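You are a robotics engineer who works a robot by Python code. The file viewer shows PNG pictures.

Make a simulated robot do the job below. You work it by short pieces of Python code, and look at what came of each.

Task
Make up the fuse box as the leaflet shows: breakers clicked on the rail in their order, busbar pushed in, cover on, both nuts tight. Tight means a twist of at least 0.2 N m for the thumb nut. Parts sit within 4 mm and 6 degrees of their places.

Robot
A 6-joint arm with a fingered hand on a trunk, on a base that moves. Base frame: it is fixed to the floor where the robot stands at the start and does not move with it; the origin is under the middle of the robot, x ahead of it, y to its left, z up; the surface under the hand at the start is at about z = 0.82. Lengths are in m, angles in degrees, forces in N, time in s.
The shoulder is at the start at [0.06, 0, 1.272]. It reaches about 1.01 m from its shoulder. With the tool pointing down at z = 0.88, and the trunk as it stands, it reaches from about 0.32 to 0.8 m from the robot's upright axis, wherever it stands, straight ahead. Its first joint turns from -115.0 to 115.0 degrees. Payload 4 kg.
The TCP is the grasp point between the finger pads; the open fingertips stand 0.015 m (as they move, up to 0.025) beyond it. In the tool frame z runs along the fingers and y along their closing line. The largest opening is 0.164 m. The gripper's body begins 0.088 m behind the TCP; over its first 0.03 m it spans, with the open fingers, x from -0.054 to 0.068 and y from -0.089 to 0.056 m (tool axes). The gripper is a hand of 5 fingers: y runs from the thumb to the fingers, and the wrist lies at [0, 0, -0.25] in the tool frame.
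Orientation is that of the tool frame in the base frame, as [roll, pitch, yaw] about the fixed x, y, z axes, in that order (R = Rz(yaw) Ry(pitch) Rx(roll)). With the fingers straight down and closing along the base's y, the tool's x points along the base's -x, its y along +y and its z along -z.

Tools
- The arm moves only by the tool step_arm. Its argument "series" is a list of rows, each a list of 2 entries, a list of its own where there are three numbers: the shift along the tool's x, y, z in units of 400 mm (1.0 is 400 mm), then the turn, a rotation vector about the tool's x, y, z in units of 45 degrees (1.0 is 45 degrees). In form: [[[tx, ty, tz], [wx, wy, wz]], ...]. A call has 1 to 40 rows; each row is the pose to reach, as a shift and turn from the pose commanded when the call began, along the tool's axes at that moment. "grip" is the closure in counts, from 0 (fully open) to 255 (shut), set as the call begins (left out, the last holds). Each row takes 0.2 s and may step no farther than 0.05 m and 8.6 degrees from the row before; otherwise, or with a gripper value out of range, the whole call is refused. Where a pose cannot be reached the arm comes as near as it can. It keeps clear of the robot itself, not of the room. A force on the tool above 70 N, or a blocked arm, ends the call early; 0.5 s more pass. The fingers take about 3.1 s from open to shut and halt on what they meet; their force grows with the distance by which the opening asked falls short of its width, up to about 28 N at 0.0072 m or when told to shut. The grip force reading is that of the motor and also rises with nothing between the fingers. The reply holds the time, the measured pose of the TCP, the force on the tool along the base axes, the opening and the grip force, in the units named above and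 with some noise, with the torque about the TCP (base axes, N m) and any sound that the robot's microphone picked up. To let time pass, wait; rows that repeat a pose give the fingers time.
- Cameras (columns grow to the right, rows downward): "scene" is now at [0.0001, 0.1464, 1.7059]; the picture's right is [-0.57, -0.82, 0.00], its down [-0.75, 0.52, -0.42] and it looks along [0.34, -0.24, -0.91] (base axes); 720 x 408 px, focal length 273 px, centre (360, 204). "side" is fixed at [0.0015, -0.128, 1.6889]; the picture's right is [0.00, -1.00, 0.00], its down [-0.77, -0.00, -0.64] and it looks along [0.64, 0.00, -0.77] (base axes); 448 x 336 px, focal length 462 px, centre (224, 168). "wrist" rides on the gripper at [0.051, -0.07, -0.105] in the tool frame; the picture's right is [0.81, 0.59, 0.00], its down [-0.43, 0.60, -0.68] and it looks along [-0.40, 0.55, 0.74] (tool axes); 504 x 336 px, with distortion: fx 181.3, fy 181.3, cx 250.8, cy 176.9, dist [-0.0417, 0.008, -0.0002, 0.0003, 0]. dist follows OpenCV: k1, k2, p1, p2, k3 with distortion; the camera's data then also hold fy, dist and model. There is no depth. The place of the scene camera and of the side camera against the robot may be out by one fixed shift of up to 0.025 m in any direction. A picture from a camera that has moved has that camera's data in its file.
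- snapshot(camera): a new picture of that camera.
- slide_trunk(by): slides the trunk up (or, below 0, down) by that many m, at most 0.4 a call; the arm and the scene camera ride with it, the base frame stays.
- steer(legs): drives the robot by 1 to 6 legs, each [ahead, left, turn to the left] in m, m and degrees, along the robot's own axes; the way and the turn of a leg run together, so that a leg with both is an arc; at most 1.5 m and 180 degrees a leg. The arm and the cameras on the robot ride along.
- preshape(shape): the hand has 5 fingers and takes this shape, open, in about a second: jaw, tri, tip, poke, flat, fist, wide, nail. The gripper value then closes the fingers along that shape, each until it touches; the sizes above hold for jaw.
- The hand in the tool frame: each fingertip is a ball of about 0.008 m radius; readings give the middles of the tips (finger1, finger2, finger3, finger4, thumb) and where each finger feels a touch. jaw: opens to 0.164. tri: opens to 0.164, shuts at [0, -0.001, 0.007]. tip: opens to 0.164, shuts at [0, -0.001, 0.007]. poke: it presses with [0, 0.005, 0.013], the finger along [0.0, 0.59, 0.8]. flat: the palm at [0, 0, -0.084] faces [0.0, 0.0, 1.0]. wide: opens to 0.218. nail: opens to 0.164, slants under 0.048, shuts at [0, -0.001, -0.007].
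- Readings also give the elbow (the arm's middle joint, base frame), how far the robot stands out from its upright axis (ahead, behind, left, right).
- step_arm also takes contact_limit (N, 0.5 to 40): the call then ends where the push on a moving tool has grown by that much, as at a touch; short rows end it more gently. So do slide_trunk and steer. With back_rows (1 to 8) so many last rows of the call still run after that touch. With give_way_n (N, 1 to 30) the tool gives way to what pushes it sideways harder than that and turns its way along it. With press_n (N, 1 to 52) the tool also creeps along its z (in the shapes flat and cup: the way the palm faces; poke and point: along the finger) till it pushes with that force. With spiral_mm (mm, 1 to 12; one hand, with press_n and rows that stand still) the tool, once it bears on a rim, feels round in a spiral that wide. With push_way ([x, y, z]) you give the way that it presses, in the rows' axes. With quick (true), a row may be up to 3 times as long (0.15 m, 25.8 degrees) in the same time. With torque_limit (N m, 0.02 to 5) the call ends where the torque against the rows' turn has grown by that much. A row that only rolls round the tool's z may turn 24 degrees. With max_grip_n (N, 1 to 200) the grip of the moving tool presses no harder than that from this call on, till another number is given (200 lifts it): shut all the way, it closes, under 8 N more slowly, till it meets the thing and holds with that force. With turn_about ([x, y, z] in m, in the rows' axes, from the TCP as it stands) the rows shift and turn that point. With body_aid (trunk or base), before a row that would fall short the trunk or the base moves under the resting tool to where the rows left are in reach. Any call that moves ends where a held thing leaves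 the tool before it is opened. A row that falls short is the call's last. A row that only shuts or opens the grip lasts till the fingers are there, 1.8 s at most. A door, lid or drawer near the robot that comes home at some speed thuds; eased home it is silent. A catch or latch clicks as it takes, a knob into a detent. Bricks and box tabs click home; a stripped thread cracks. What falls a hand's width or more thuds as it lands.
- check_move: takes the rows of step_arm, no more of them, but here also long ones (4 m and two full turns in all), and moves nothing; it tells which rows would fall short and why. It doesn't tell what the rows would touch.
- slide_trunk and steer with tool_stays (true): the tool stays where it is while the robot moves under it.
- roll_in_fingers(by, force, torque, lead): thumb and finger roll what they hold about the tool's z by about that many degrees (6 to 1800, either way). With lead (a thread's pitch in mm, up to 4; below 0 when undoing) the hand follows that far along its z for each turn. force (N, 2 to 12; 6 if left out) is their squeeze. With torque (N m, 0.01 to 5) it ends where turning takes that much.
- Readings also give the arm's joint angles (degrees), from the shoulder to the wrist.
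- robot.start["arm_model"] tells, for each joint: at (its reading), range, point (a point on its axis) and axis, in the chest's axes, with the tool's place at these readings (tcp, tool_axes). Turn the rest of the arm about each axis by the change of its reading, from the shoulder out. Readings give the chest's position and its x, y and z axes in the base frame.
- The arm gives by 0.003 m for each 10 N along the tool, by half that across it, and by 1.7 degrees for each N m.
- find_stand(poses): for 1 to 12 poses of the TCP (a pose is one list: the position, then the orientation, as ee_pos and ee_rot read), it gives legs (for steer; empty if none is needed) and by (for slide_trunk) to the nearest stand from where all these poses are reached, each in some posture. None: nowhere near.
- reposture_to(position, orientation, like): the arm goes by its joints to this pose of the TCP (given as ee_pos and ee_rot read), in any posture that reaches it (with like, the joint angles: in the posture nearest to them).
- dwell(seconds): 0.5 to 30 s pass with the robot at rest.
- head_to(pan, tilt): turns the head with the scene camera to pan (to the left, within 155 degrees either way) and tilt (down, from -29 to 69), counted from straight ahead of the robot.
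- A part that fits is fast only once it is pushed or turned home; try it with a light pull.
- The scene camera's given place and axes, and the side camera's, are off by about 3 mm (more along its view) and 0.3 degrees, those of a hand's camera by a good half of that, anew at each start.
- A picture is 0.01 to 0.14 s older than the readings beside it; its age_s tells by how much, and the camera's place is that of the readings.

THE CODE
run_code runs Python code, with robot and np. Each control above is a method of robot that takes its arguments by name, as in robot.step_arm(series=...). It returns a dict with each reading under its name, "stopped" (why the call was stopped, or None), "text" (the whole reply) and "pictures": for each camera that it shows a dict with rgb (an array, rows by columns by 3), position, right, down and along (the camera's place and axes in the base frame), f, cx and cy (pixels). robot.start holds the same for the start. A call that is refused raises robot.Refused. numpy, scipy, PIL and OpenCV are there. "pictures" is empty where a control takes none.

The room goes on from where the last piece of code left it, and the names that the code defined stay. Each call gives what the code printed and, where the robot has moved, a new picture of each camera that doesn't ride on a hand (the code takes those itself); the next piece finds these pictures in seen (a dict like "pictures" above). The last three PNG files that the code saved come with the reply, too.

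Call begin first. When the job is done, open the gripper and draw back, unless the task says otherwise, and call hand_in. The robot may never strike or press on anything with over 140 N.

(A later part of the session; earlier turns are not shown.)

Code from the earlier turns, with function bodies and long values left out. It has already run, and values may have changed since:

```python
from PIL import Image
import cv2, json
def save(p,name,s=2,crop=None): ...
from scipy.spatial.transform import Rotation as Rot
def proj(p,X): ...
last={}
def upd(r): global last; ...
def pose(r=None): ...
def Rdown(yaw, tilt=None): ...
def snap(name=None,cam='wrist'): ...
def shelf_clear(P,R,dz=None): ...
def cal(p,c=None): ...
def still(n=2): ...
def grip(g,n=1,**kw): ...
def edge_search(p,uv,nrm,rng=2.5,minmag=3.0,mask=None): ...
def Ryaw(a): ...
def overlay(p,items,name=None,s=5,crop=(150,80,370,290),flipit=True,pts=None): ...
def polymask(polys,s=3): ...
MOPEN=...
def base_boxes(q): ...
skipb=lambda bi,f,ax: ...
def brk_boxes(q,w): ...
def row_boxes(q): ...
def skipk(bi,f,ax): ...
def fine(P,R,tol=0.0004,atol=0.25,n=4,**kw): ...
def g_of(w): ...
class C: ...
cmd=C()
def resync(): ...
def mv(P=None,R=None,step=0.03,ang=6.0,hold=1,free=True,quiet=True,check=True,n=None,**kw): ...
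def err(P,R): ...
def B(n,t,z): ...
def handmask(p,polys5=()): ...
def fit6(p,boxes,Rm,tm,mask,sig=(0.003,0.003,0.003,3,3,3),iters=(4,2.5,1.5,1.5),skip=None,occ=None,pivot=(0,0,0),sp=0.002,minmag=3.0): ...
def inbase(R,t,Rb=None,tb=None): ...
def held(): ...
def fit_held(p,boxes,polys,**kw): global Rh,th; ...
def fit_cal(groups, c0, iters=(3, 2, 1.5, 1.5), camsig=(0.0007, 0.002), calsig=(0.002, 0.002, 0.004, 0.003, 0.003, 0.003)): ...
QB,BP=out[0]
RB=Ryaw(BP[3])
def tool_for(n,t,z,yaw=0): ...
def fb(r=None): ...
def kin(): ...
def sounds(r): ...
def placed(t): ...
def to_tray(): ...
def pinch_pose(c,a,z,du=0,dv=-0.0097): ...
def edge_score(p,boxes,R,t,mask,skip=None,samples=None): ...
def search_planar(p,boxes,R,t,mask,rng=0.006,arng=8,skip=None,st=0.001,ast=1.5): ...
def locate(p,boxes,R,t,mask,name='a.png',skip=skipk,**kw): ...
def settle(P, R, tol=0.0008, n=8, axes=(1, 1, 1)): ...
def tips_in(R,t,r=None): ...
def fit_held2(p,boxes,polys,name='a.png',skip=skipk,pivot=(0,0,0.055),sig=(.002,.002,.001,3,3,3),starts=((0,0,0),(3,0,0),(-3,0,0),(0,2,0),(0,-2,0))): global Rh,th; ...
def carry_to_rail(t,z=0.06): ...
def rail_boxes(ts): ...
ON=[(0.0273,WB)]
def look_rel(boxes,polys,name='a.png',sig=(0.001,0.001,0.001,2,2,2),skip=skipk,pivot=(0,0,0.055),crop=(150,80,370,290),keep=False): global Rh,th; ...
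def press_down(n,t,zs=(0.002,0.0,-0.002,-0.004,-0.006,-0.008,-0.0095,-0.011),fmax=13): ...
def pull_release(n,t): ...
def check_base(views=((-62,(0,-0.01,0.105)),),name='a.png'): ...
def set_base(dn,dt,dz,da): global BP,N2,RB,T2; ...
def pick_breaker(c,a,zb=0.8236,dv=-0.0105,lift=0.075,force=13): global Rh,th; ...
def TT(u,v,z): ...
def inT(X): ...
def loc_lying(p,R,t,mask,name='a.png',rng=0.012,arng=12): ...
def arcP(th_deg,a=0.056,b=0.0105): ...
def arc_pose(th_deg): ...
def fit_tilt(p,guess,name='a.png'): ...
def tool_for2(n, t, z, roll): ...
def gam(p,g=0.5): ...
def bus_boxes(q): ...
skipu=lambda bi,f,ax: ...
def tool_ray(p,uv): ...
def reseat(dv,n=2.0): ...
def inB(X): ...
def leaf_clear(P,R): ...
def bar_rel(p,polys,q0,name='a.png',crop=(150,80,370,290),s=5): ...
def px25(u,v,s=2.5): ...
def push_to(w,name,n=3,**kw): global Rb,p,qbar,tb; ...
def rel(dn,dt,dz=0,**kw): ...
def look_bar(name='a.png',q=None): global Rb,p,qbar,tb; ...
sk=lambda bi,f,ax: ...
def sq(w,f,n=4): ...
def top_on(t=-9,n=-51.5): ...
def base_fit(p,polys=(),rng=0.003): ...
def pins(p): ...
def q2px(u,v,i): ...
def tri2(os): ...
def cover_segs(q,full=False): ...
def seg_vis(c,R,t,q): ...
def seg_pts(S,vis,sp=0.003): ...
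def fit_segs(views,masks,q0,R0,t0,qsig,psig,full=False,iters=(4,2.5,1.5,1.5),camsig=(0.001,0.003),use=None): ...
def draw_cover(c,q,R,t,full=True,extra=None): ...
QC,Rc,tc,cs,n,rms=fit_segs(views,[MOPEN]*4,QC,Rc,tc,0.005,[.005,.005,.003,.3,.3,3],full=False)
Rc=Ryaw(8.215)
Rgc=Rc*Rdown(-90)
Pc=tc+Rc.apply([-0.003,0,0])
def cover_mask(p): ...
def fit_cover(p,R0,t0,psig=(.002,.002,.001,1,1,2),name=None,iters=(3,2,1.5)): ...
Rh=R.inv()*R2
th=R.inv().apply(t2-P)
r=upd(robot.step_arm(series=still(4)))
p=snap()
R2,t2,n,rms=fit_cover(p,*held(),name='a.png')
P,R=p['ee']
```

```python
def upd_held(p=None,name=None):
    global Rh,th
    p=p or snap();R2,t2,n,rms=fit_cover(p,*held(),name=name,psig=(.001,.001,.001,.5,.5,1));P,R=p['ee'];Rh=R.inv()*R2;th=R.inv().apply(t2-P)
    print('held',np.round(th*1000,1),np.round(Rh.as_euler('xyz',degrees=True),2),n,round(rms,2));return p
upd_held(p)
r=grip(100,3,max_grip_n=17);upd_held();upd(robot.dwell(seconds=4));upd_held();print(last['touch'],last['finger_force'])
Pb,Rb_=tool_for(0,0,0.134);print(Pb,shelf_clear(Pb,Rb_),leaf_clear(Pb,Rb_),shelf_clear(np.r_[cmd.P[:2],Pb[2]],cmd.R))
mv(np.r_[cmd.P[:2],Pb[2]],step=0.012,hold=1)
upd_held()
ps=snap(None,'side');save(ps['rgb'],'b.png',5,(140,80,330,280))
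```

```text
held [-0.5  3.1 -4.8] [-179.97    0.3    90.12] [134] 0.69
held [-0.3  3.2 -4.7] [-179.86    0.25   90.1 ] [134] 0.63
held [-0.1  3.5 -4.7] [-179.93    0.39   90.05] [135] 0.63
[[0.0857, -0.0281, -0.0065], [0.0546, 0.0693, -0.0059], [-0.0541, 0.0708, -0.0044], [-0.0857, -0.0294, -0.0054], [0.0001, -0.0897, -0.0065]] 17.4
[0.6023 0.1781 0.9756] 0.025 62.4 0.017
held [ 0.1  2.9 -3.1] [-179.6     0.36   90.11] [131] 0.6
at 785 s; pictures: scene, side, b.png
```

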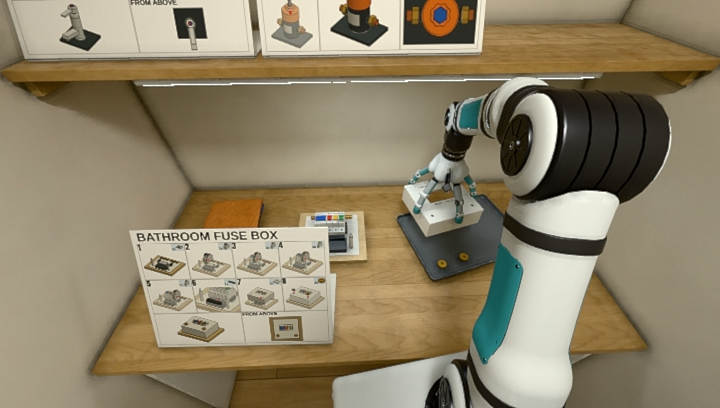

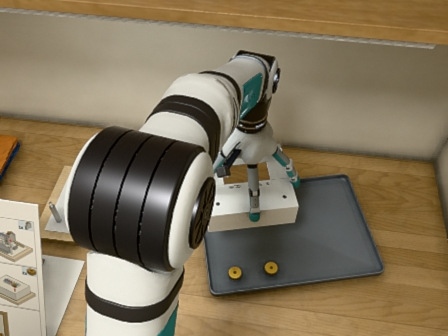

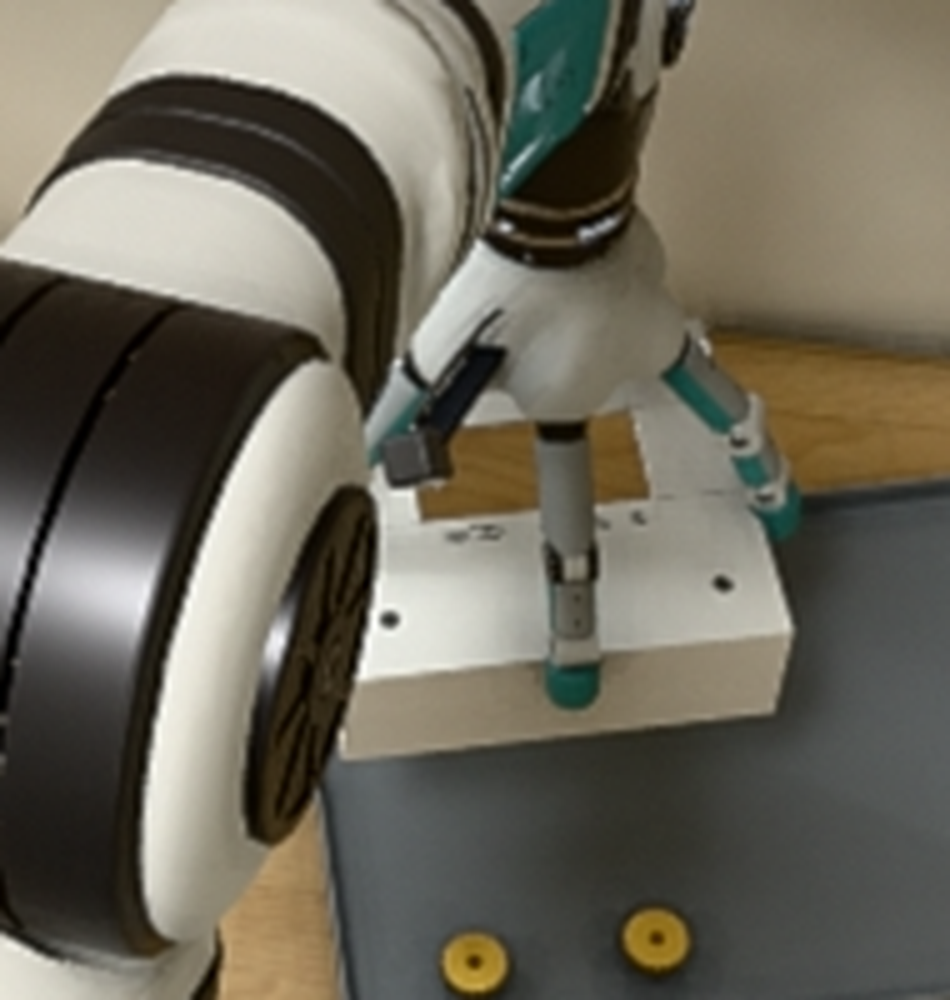

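```python
print(last['touch'])
upd(robot.step_arm(series=still(2)));p=upd_held(name='a.png');print(last['touch'],last['finger_force'],last['ft_force'])
```

```text
[[0.0858, -0.0285, -0.006], [0.0549, 0.0699, -0.0062], [-0.0544, 0.0696, -0.005], [-0.0852, -0.029, -0.0049], [-0.0006, -0.0904, -0.0051]]
held [ 0.2  3.  -3.1] [-179.52    0.32   90.11] [131] 0.55
[[0.0841, -0.0291, -0.0058], [0.0551, 0.0704, -0.0059], [-0.0535, 0.0691, -0.005], [-0.0854, -0.0288, -0.005], [0.0005, -0.0897, -0.0048]] 16.5 [-0.4, -1.1, -3.8]
at 785 s; pictures: scene, side, a.png
```

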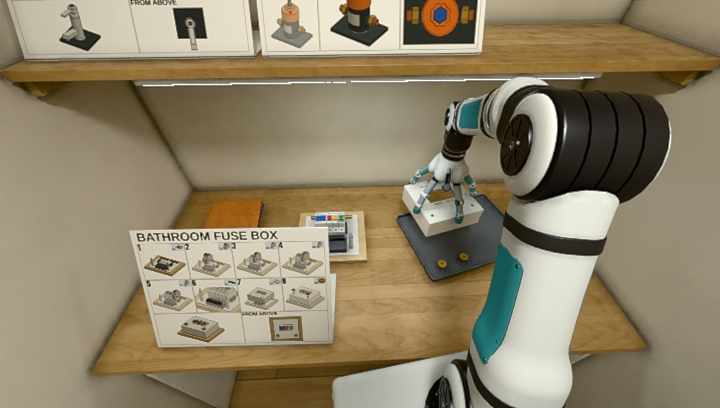

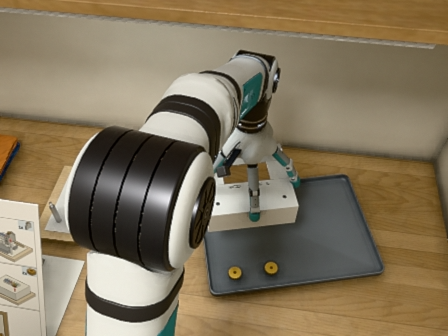

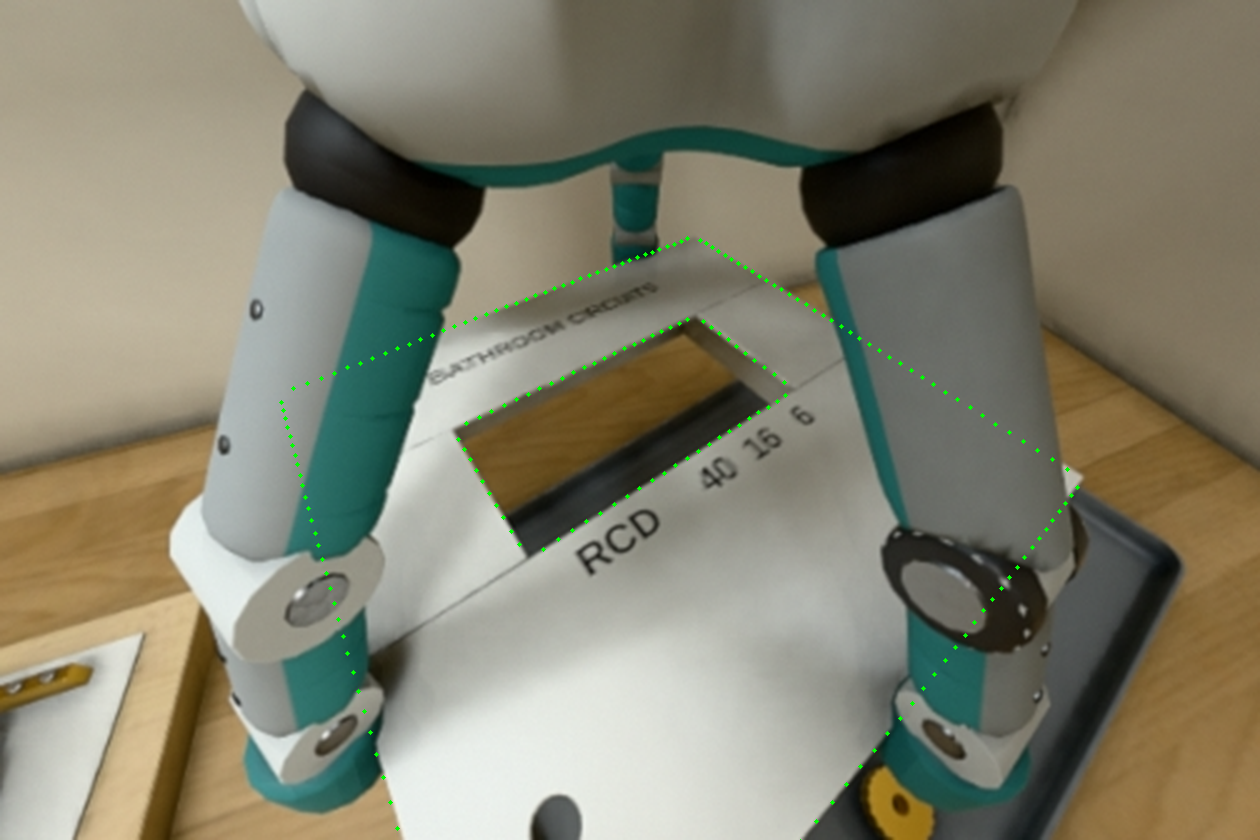

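```python
th[2]=-0.0042
Pb,Rb_=tool_for(0,0,0.134)
mv(Pb,Rb_,step=0.02,hold=3)
print(last['touch'],last['ft_force'])
p=upd_held(name='a.png')
Pb,Rb_=tool_for(0,0,0.095);r=mv(Pb,Rb_,step=0.005,hold=3,contact_limit=4);print(fb(r))
p=upd_held();save(p['rgb'][::-1,::-1],'b.png',6,(160,90,350,250))
```

```text
[[0.0846, -0.0294, -0.0063], [0.0548, 0.0701, -0.0058], [-0.0539, 0.0697, -0.0051], [-0.0847, -0.0298, -0.005], [0.0006, -0.0899, -0.0048]] [-0.4, 0.9, -4.1]
held [ 0.2  2.8 -3.5] [-179.93    0.47   90.06] [132] 0.54
[ 0.2 -0.  -3.4]
held [-0.3  2.4 -6. ] [-179.77    0.42   90.07] [135] 0.58
at 793 s; pictures: scene, side, a.png, b.png
```

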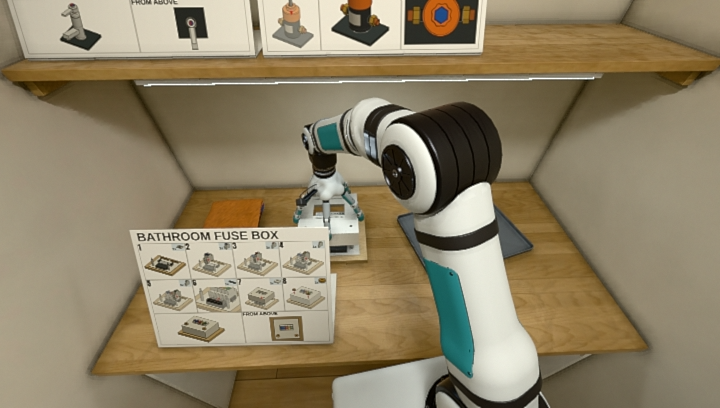

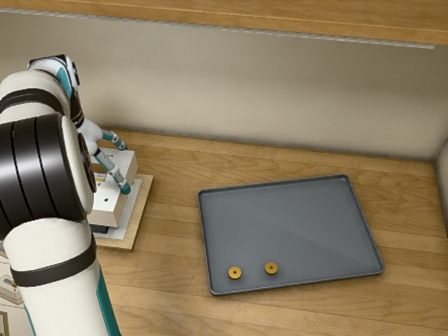

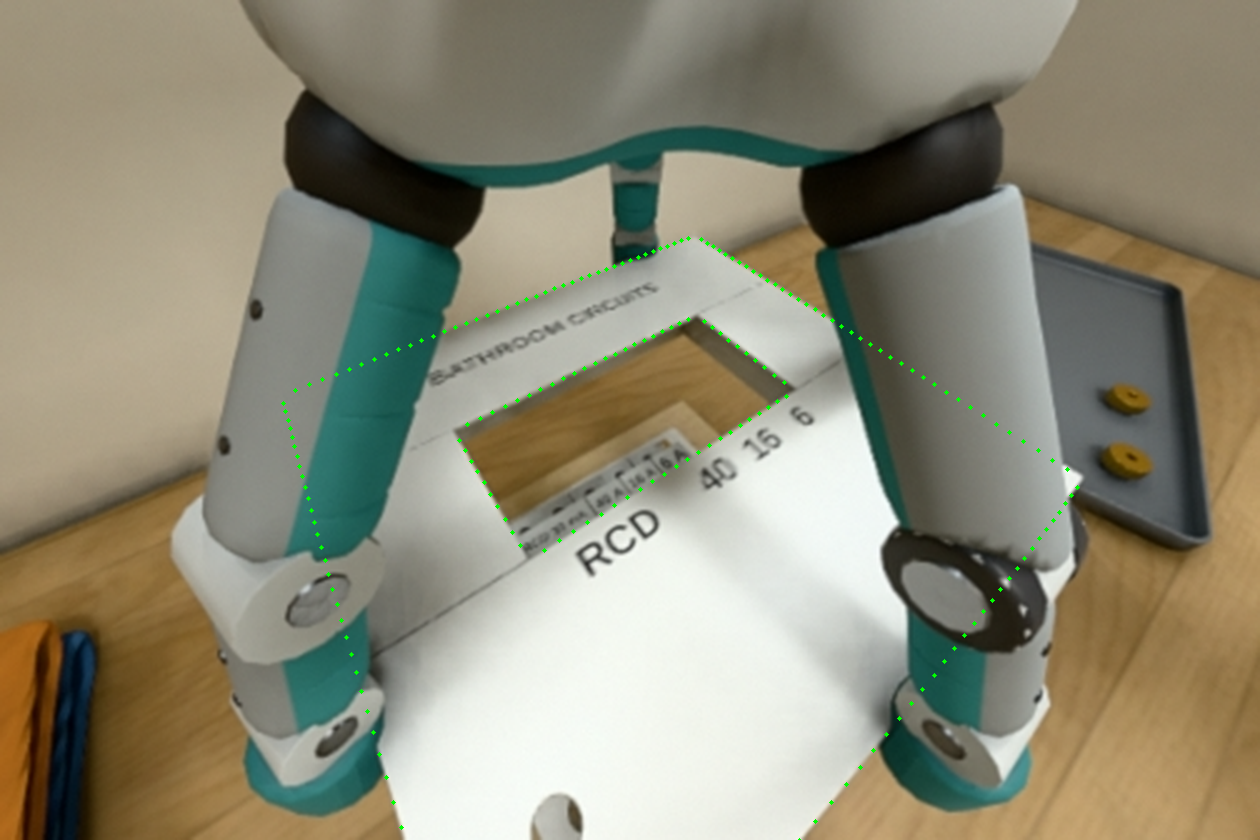

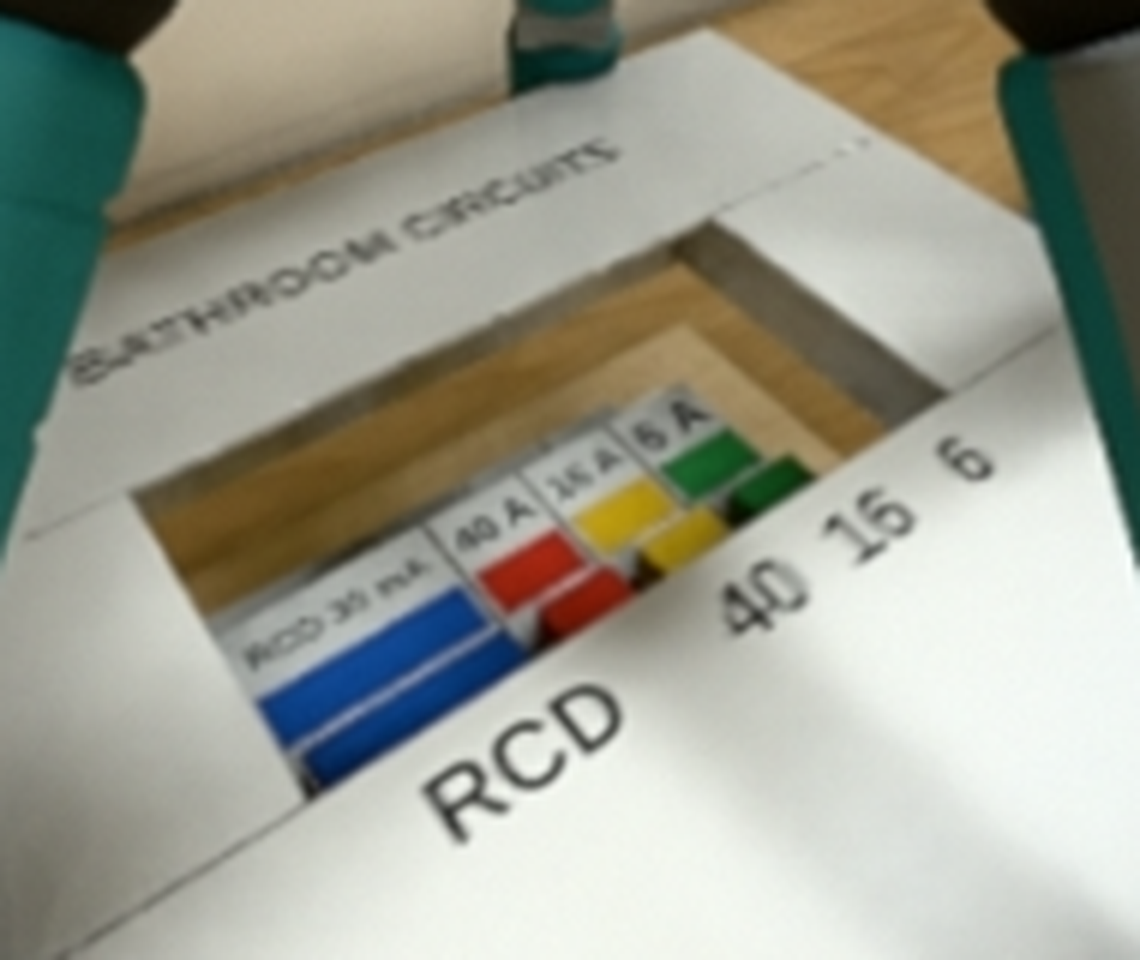

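```python
th=np.array([0.0,0.003,-0.0045]);Rh=Rot.from_euler('xyz',[-179.85,0.35,90.08],degrees=True)
Pb,Rb_=tool_for(0,0,0.071);r=mv(Pb,Rb_,step=0.003,hold=3,contact_limit=3);print(fb(r))
def cov_look(name='a.png'):
    p=snap();Rk,tk=held();R2,t2,n,rms=fit_cover(p,Rk,tk,psig=(.001,.001,.001,.3,.3,.5))
    c=cal(p);S=cover_segs(QC);W=R2.apply(S[4:8,0]*[0.93,0.96,1])+t2;W2=W-[0,0,0.006]
    m1=np.zeros((336,504),np.uint8);m2=m1.copy();cv2.fillPoly(m1,[np.round(proj(c,W)).astype(np.int32)],1);cv2.fillPoly(m2,[np.round(proj(c,W2)).astype(np.int32)],1)
    m=~((m1&m2).astype(bool))
    allb=rail_boxes(ON);best=(-1,)
    R1,t1=search_planar(p,allb,RB,BP[:3],m,skip=skipk,rng=0.003,arng=1)
    Rb,tb,nb=fit6(p,allb,R1,t1,m,sig=(.001,.001,.0006,.1,.1,.5),skip=skipk,iters=(2,1.5,1.5))
    print('kin',*inbase(Rk,tk),'| vis',*inbase(R2,t2),'| rel',*inbase(R2,t2,Rb,tb),'| base',*inbase(Rb,tb),n,nb)
    if name: overlay(c,[(allb,Rb,tb,(255,0,0))],name,s=7,crop=(170,110,330,240),pts=draw_cover(c,QC,R2,t2,False))
    return p
p=cov_look();save(p['rgb'][::-1,::-1],'b.png',2.5)
```

```text
[-0.   0.  -3.9]
kin [-1.7 -0.7 70.8] [-0.15  0.35 -0.1 ] | vis [-0.5  0.5 71. ] [0.27 0.63 0.1 ] | rel [-1.6  1.1 72.4] [0.31 0.44 0.39] | base [ 0.9 -0.7 -1.5] [-0.04  0.19 -0.29] [133] 352
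at 795 s; pictures: scene, side, a.png, b.png
```

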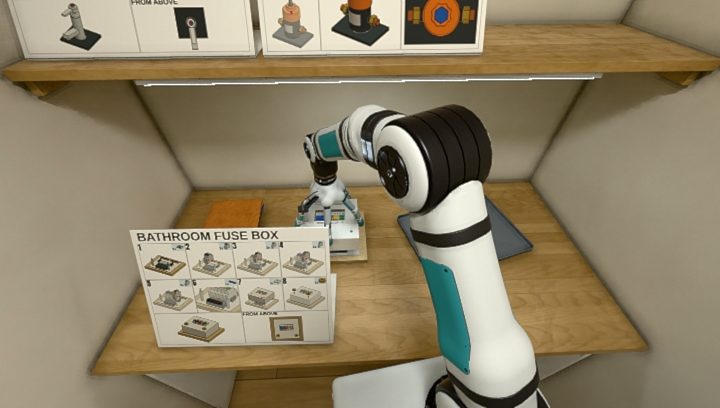

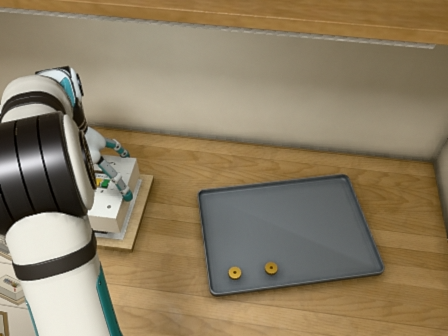

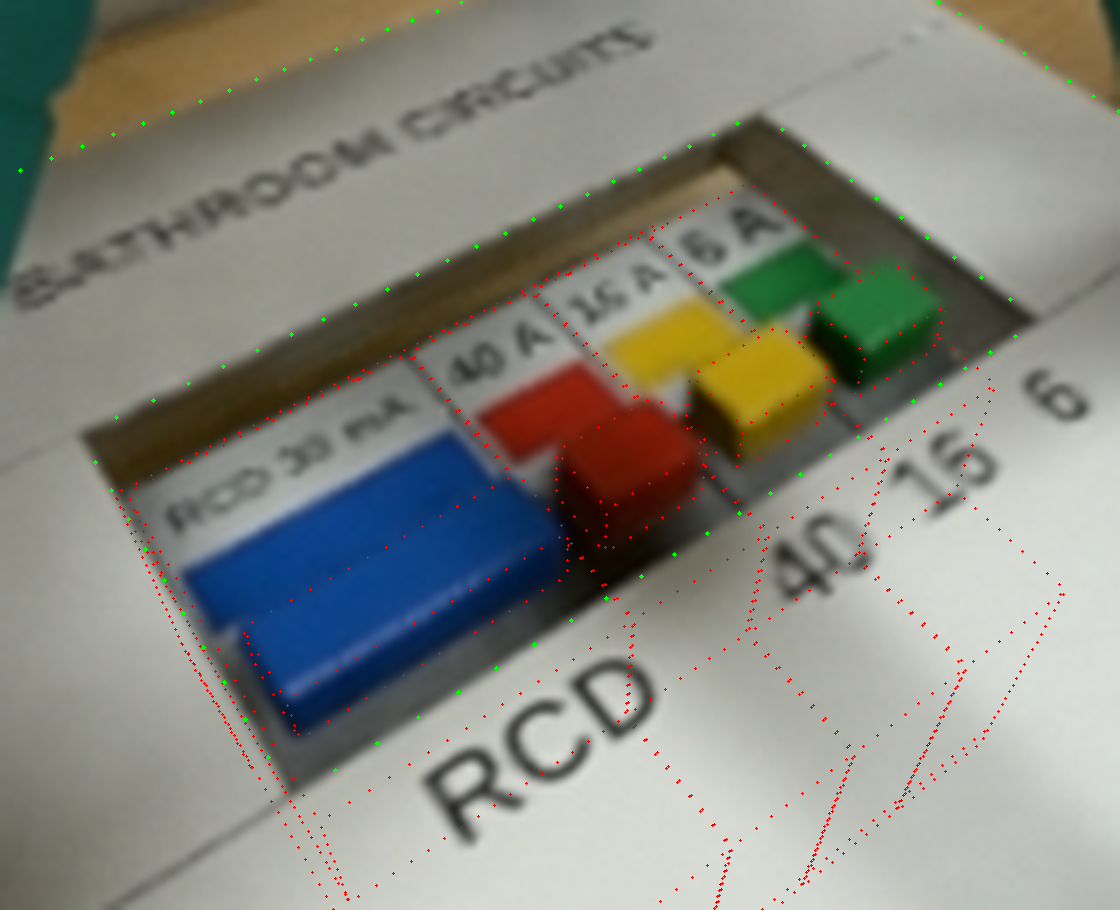

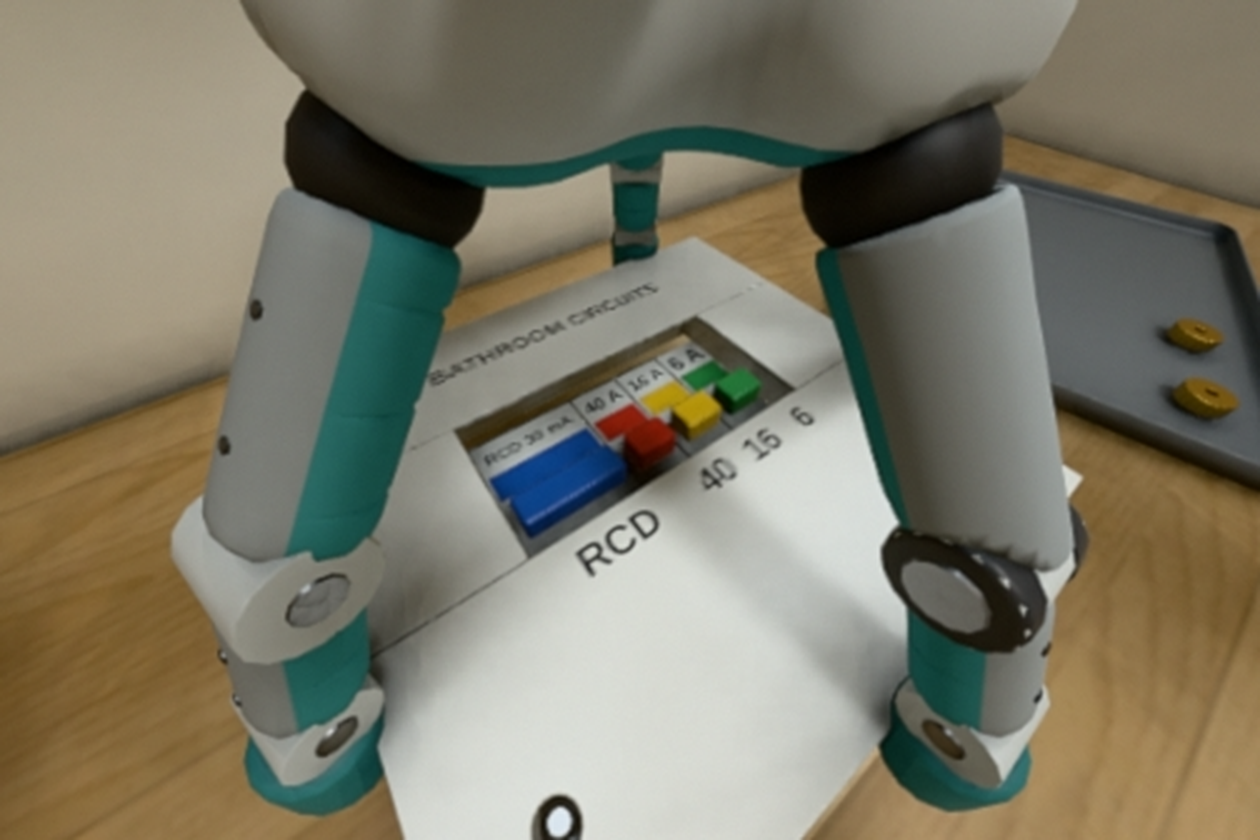

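```python
mv(cmd.P+RB.apply([0.001,-0.0006,0]),Ryaw(-0.2)*cmd.R,step=0.0005,hold=2,free=False)
p=cov_look(None)
r=rel(0,0,-10,step=0.001,hold=2,contact_limit=3,free=False)
r=upd(robot.step_arm(series=still(3)));print(fb(r),r['ft_torque'])
p=cov_look();save(p['rgb'][::-1,::-1],'b.png',2.5)
```

```text
kin [ 0.8 -1.7 71.8] [-0.15  0.35 -0.1 ] | vis [ 0.7 -0.4 71.5] [0.16 0.48 0.09] | rel [-0.8 -0.8 72.6] [ 0.08  0.3  -0.03] | base [ 1.2  0.5 -1.1] [0.08 0.18 0.12] [129] 345
[ 0.2  0.2 -3.6] [-0.02, -0.06, 0.0]
kin [-0.   0.1 61.6] [-0.15  0.35 -0.1 ] | vis [ 0.7  0.6 62.3] [ 0.15 -0.35  0.04] | rel [-0.5  0.2 62.5] [ 0.09 -0.37 -0.07] | base [ 1.2  0.5 -0.1] [0.06 0.02 0.11] [132] 229
at 800 s; pictures: scene, side, a.png, b.png
```

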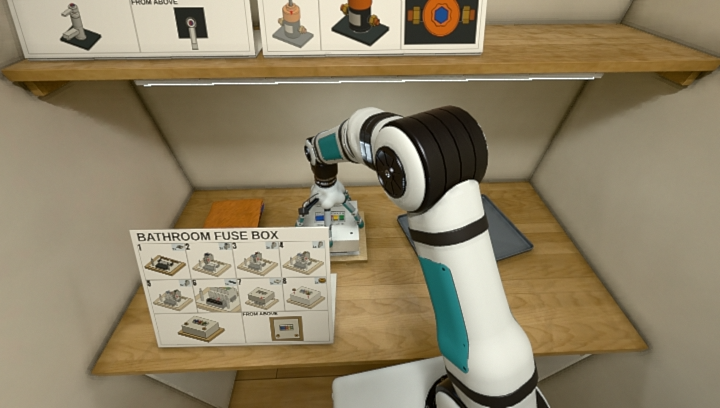

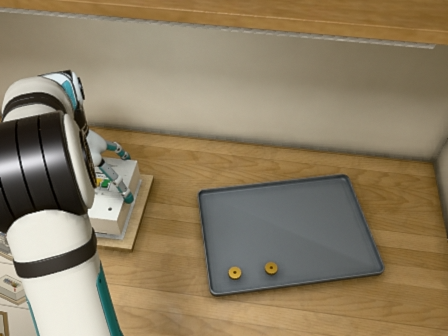

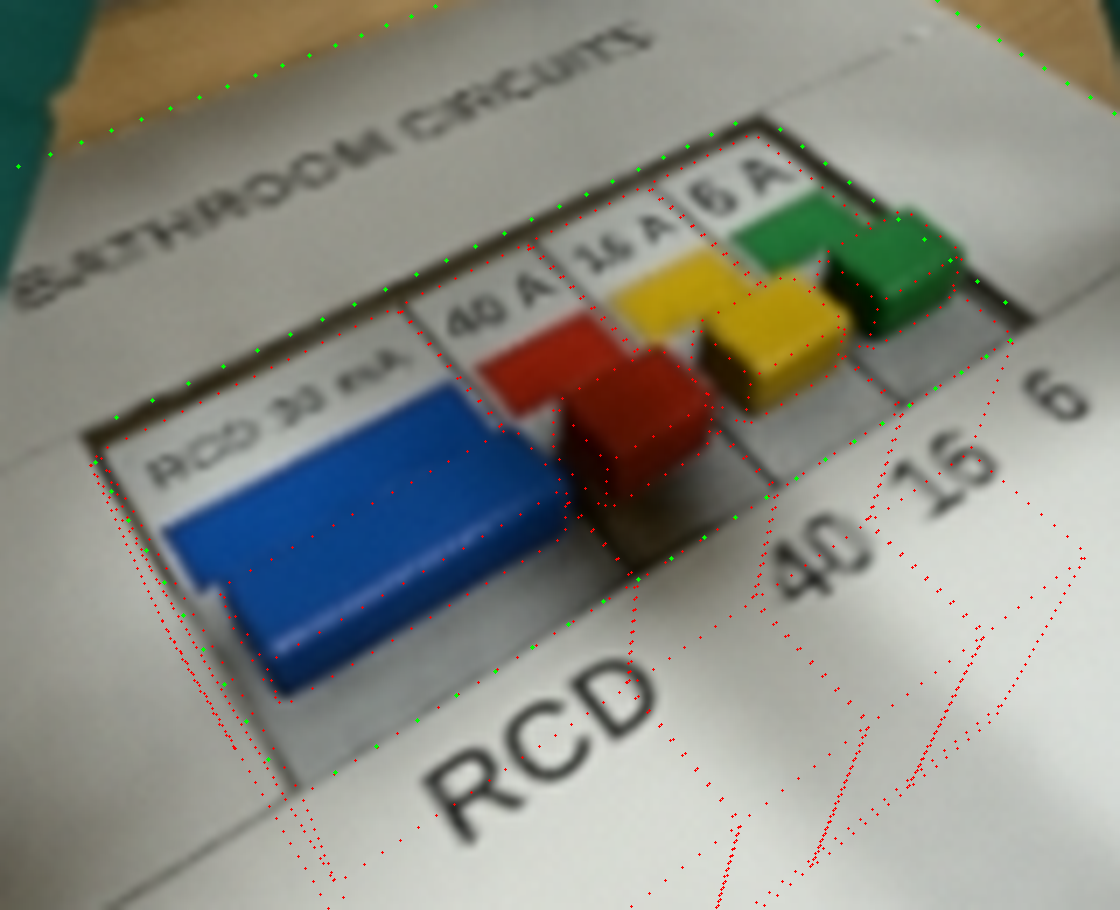

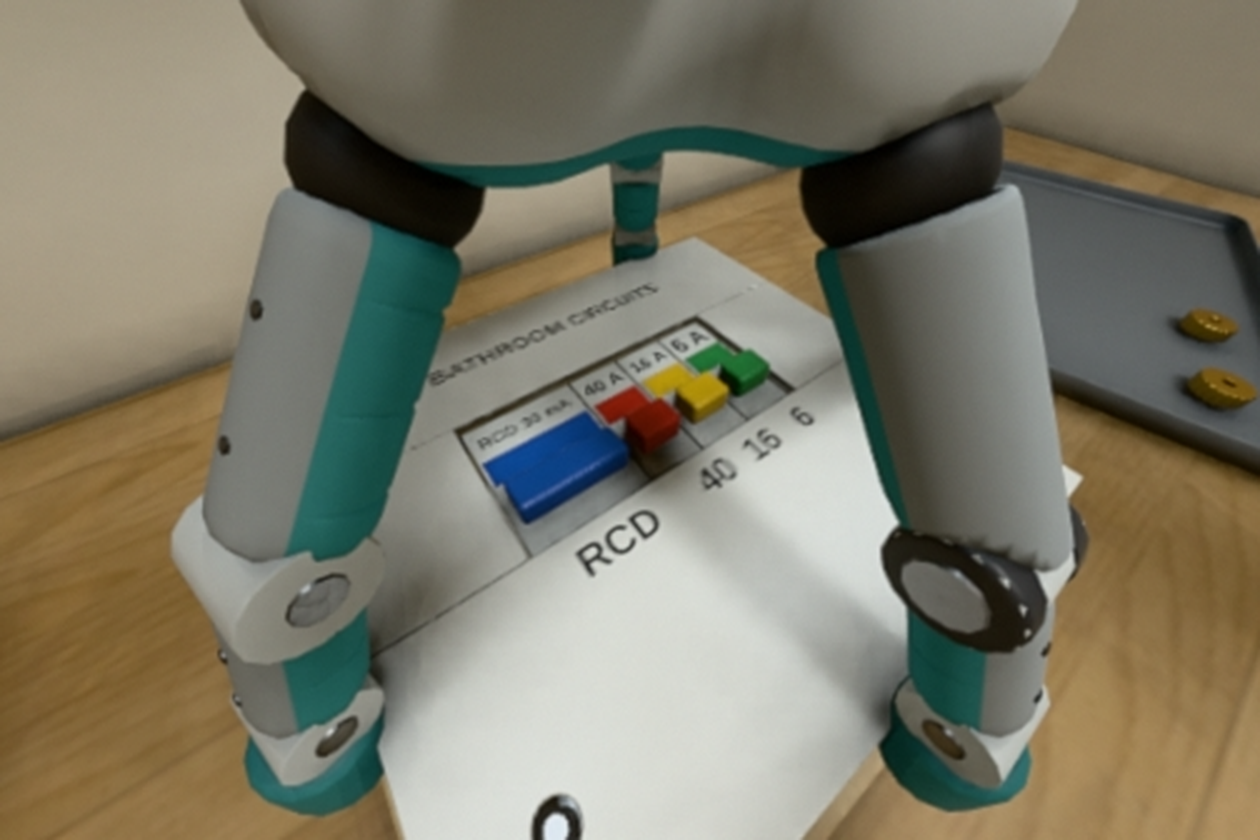

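```python
r=rel(0,0,-18,step=0.001,hold=2,contact_limit=5,free=False)
r=upd(robot.step_arm(series=still(3)));print(fb(r),r['ft_torque'],sounds(r))
print(inbase(*held()))
p=snap();save(p['rgb'][::-1,::-1],'b.png',2.5)
ps=snap(None,'scene');save(ps['rgb'],'a.png',9,(280,170,390,280))
```

```text
ee_pos=[0.6025, 0.1775, 0.8889] ee_rot=[-180.0, 0.4, 82.2] ft_force=[0.8, 0.9, -2.4] ft_torque=[-0.05, -0.06, -0.03] gripper_width=0.177 finger_force=17.5 STOP:stopped in row 18: the force on the tool changed by as much as was asked; the commanded pose now lies on the row's line, as far along as the tool got
    > touch: [[0.085, -0.0304, -0.006], [0.0543, 0.0705, -0.0057], [-0.0548, 0.0696, -0.005], [-0.0853, -0.0293, -0.0049], [0.0005, -0.0899, -0.0047]]
    > joints allow a turn about the tool's z of: [140.0, -190.0]
    > stopped in row 18: the force on the tool changed by as much as was asked; the commanded pose now lies on the row's line, as far along as the tool got
[-0.3  0.2 -1.3] [-0.2, -0.11, 0.0] []
(array([ 0.5,  0.1, 49.4]), array([ 0.05,  0.05, -0.2 ]))
at 804 s; pictures: scene, side, b.png, a.png
```

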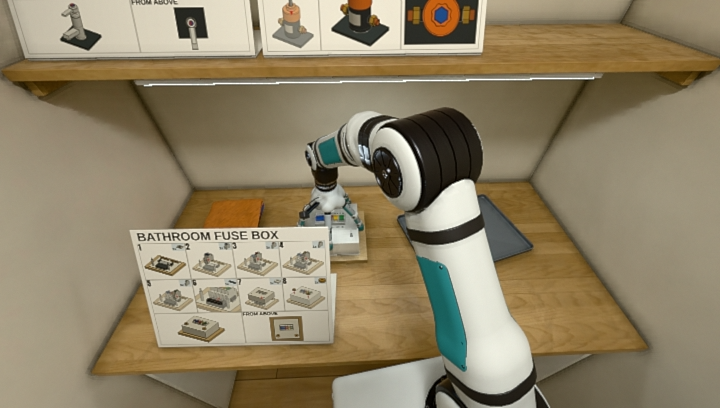

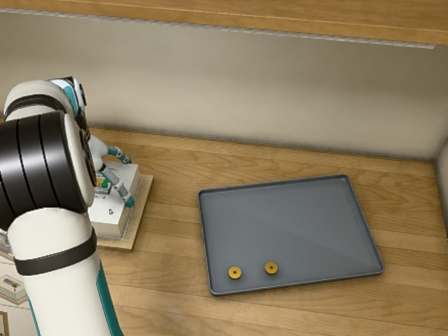

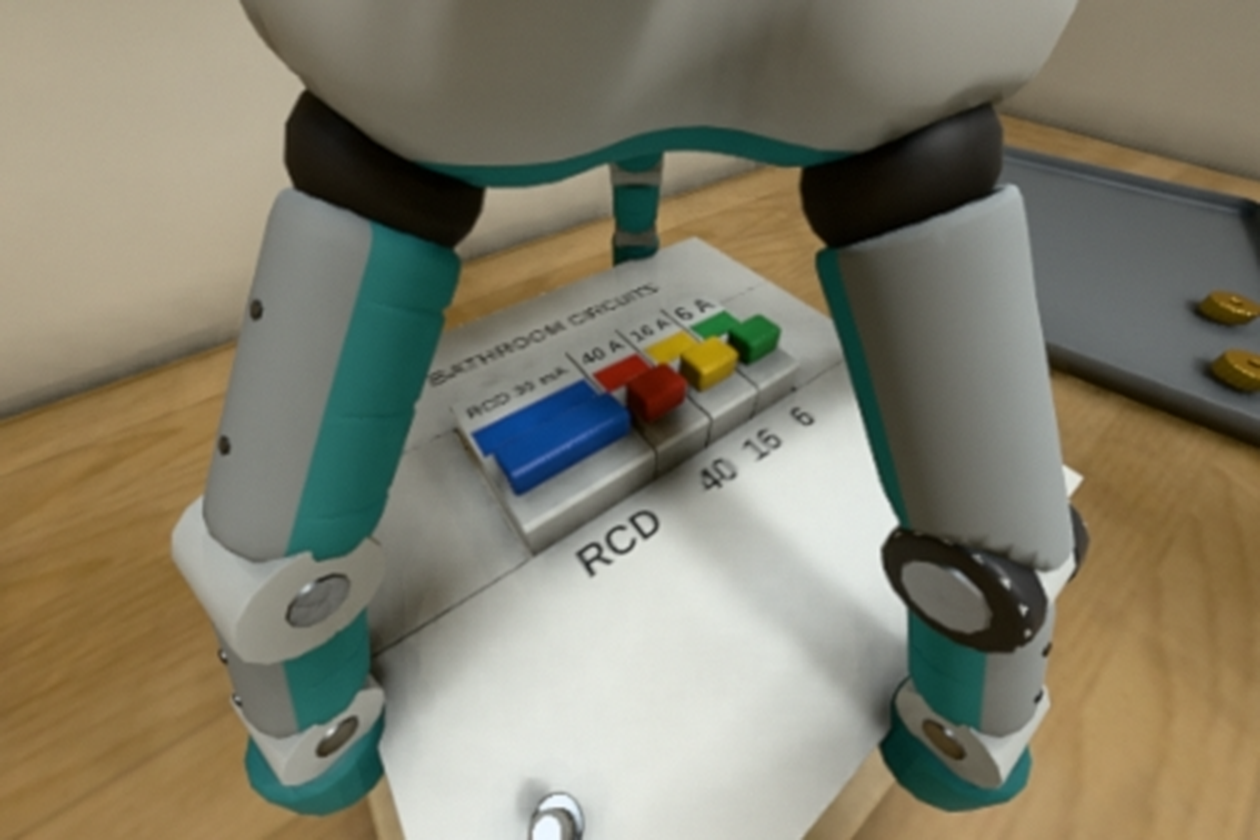

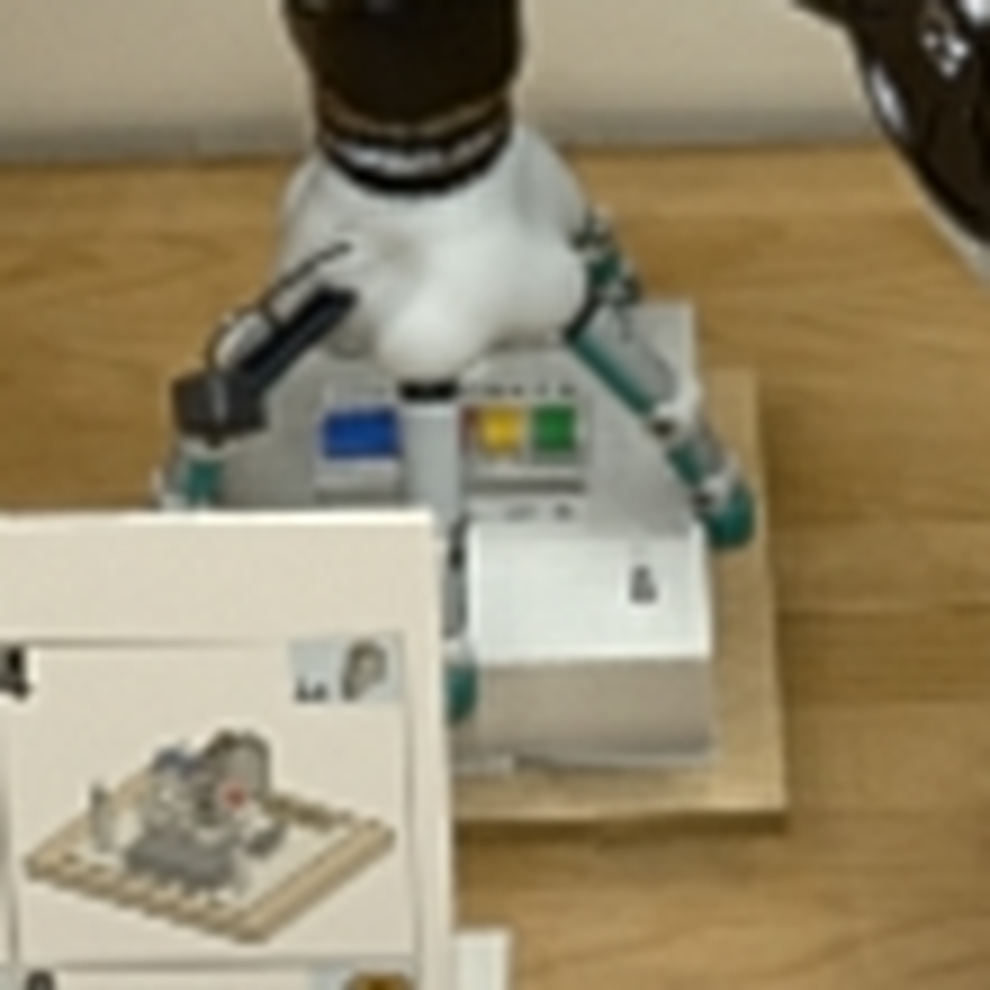

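```python
for i in range(4):
    r=rel(0,0,-1.2,step=0.0006,hold=3,free=False,contact_limit=10);print(fb(r),r['ft_torque'],sounds(r),inbase(*held())[0])
    if fb(r)[2]>9: break
p=cov_look(None);save(p['rgb'][::-1,::-1],'b.png',2.5)
ps=snap(None,'scene');save(ps['rgb'],'a.png',9,(280,170,390,280))
```

```text
[-0.2  0.4  0. ] [-0.23, -0.18, 0.06] [] [ 0.2 -0.4 48.9]
[ 0.2 -0.6  2.3] [-0.22, -0.17, 0.02] [] [ 0.7 -1.5 48.8]
[-0.  -0.7  4.5] [-0.2, -0.14, 0.02] [] [ 0.8 -1.5 48.7]
[-0.7 -0.8  6.8] [-0.19, -0.12, 0.06] [] [ 0.8 -1.5 48.5]
kin [ 0.8 -1.5 48.5] [-0.05 -0.05 -0.1 ] | vis [ 0.6 -1.8 46.7] [ 0.42 -0.4   0.15] | rel [ 0.6 -2.  46.1] [ 0.45 -0.36  0.89] | base [0.  0.2 0.5] [-0.03 -0.04 -0.74] [97] 238
at 809 s; pictures: scene, side, b.png, a.png
```

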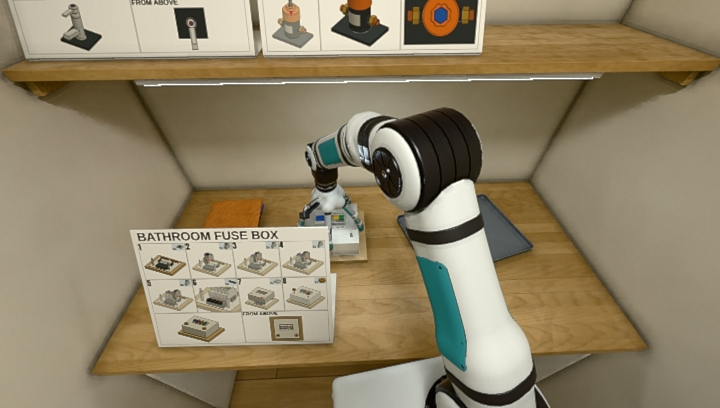

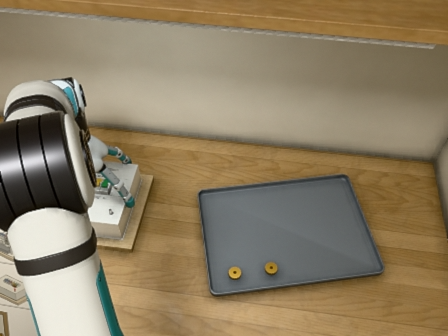

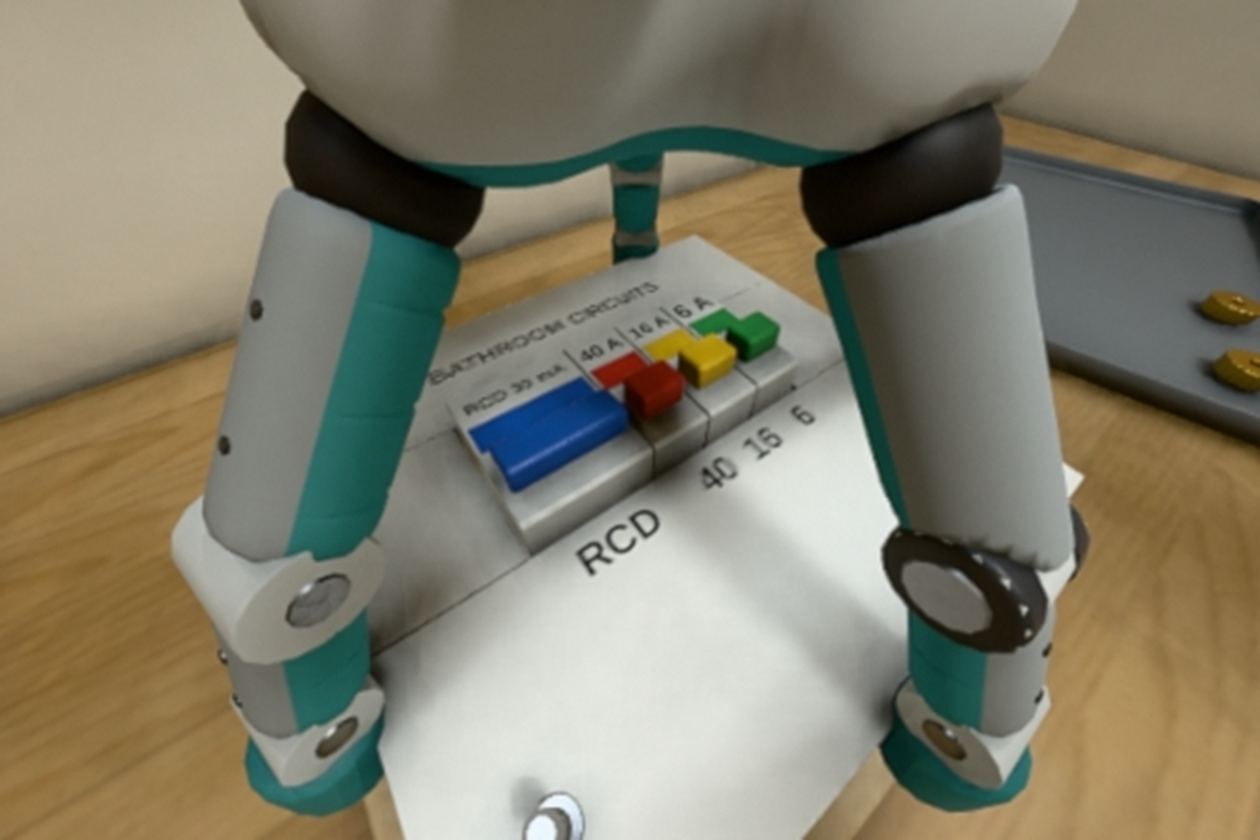

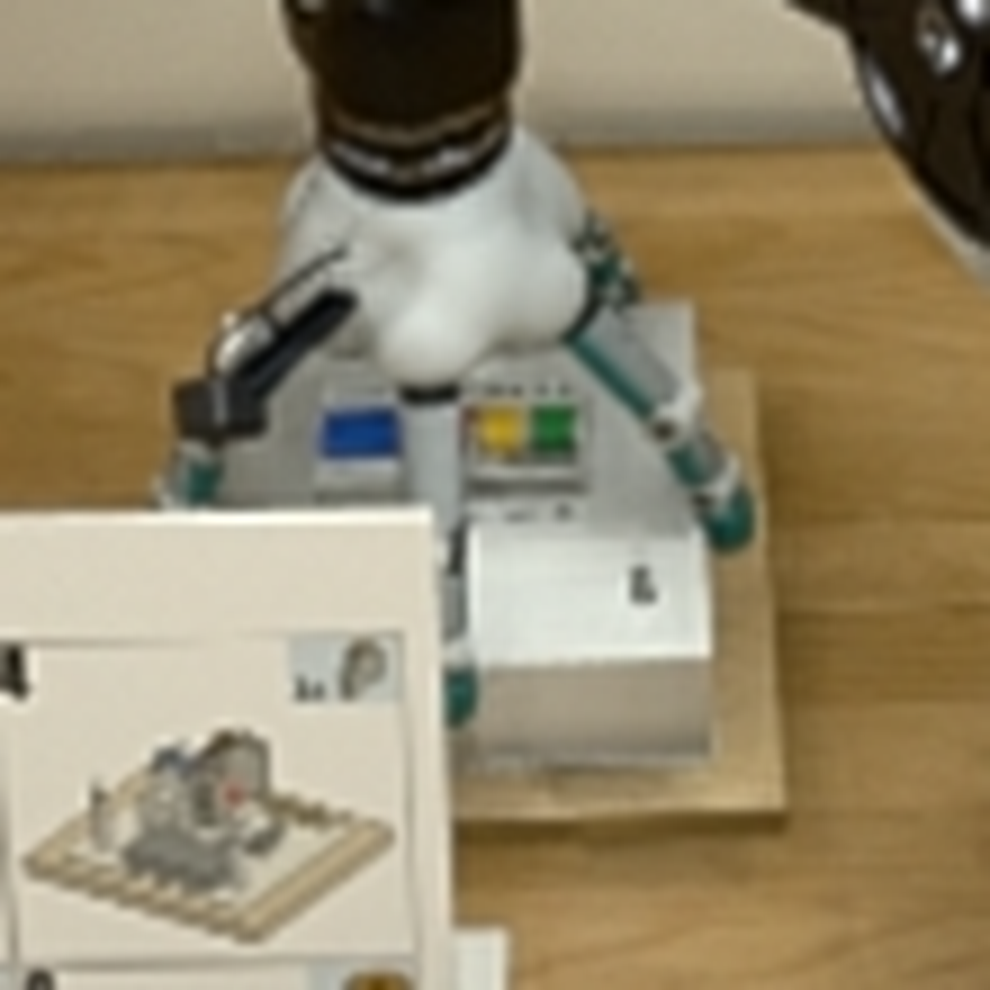

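```python
r=rel(0,0.7,2.5,step=0.001,hold=2,free=False);print(fb(r))
r=grip(12,4);print(r['gripper_width'],r.get('touch'),fb(r),r['stopped'])
resync()
mv(B(-0.003,0,0.115),RB*Rdown(-90),step=0.01,hold=1)
upd(robot.preshape(shape='jaw'));grip(0,1,max_grip_n=200);resync()
views=[]
for i,(yaw,d) in enumerate(((-62,(-0.03,0.0,0.125)),(-150,(-0.02,0.02,0.128)),(25,(-0.02,-0.02,0.128)))):
    mv(B(*d),Rdown(yaw),hold=3);p=snap('k%d'%i);views.append(p);print(leaf_clear(*pose()))
ims=[v['rgb'][::-1,::-1][100:,100:400] for v in views]
M=np.hstack(ims)
Image.fromarray(np.ascontiguousarray(M)).resize((1800,472),Image.LANCZOS).save('a.png')
q,Rk,tk,cs,n,rms=fit_segs(views,[MOPEN]*3,QC,RB,B(0,0,0.047),1e-6,[.003,.003,.003,.5,.5,1],use=range(4));print(inbase(Rk,tk),n,rms)
overlay(cs[2],[],'b.png',s=4,crop=(130,120,400,336),pts=draw_cover(cs[2],QC,Rk,tk));
```

```text
[ 0.3 -0.7  1.1]
0.2068 None [ 0.   0.1 -0.5] None
16.3
90.7
91.7
(array([-0.2, -0.6, 48. ]), array([-0.  , -0.01,  0.06])) [177, 189, 193] 0.3417978812983357
at 829 s; pictures: scene, side, a.png, b.png
```

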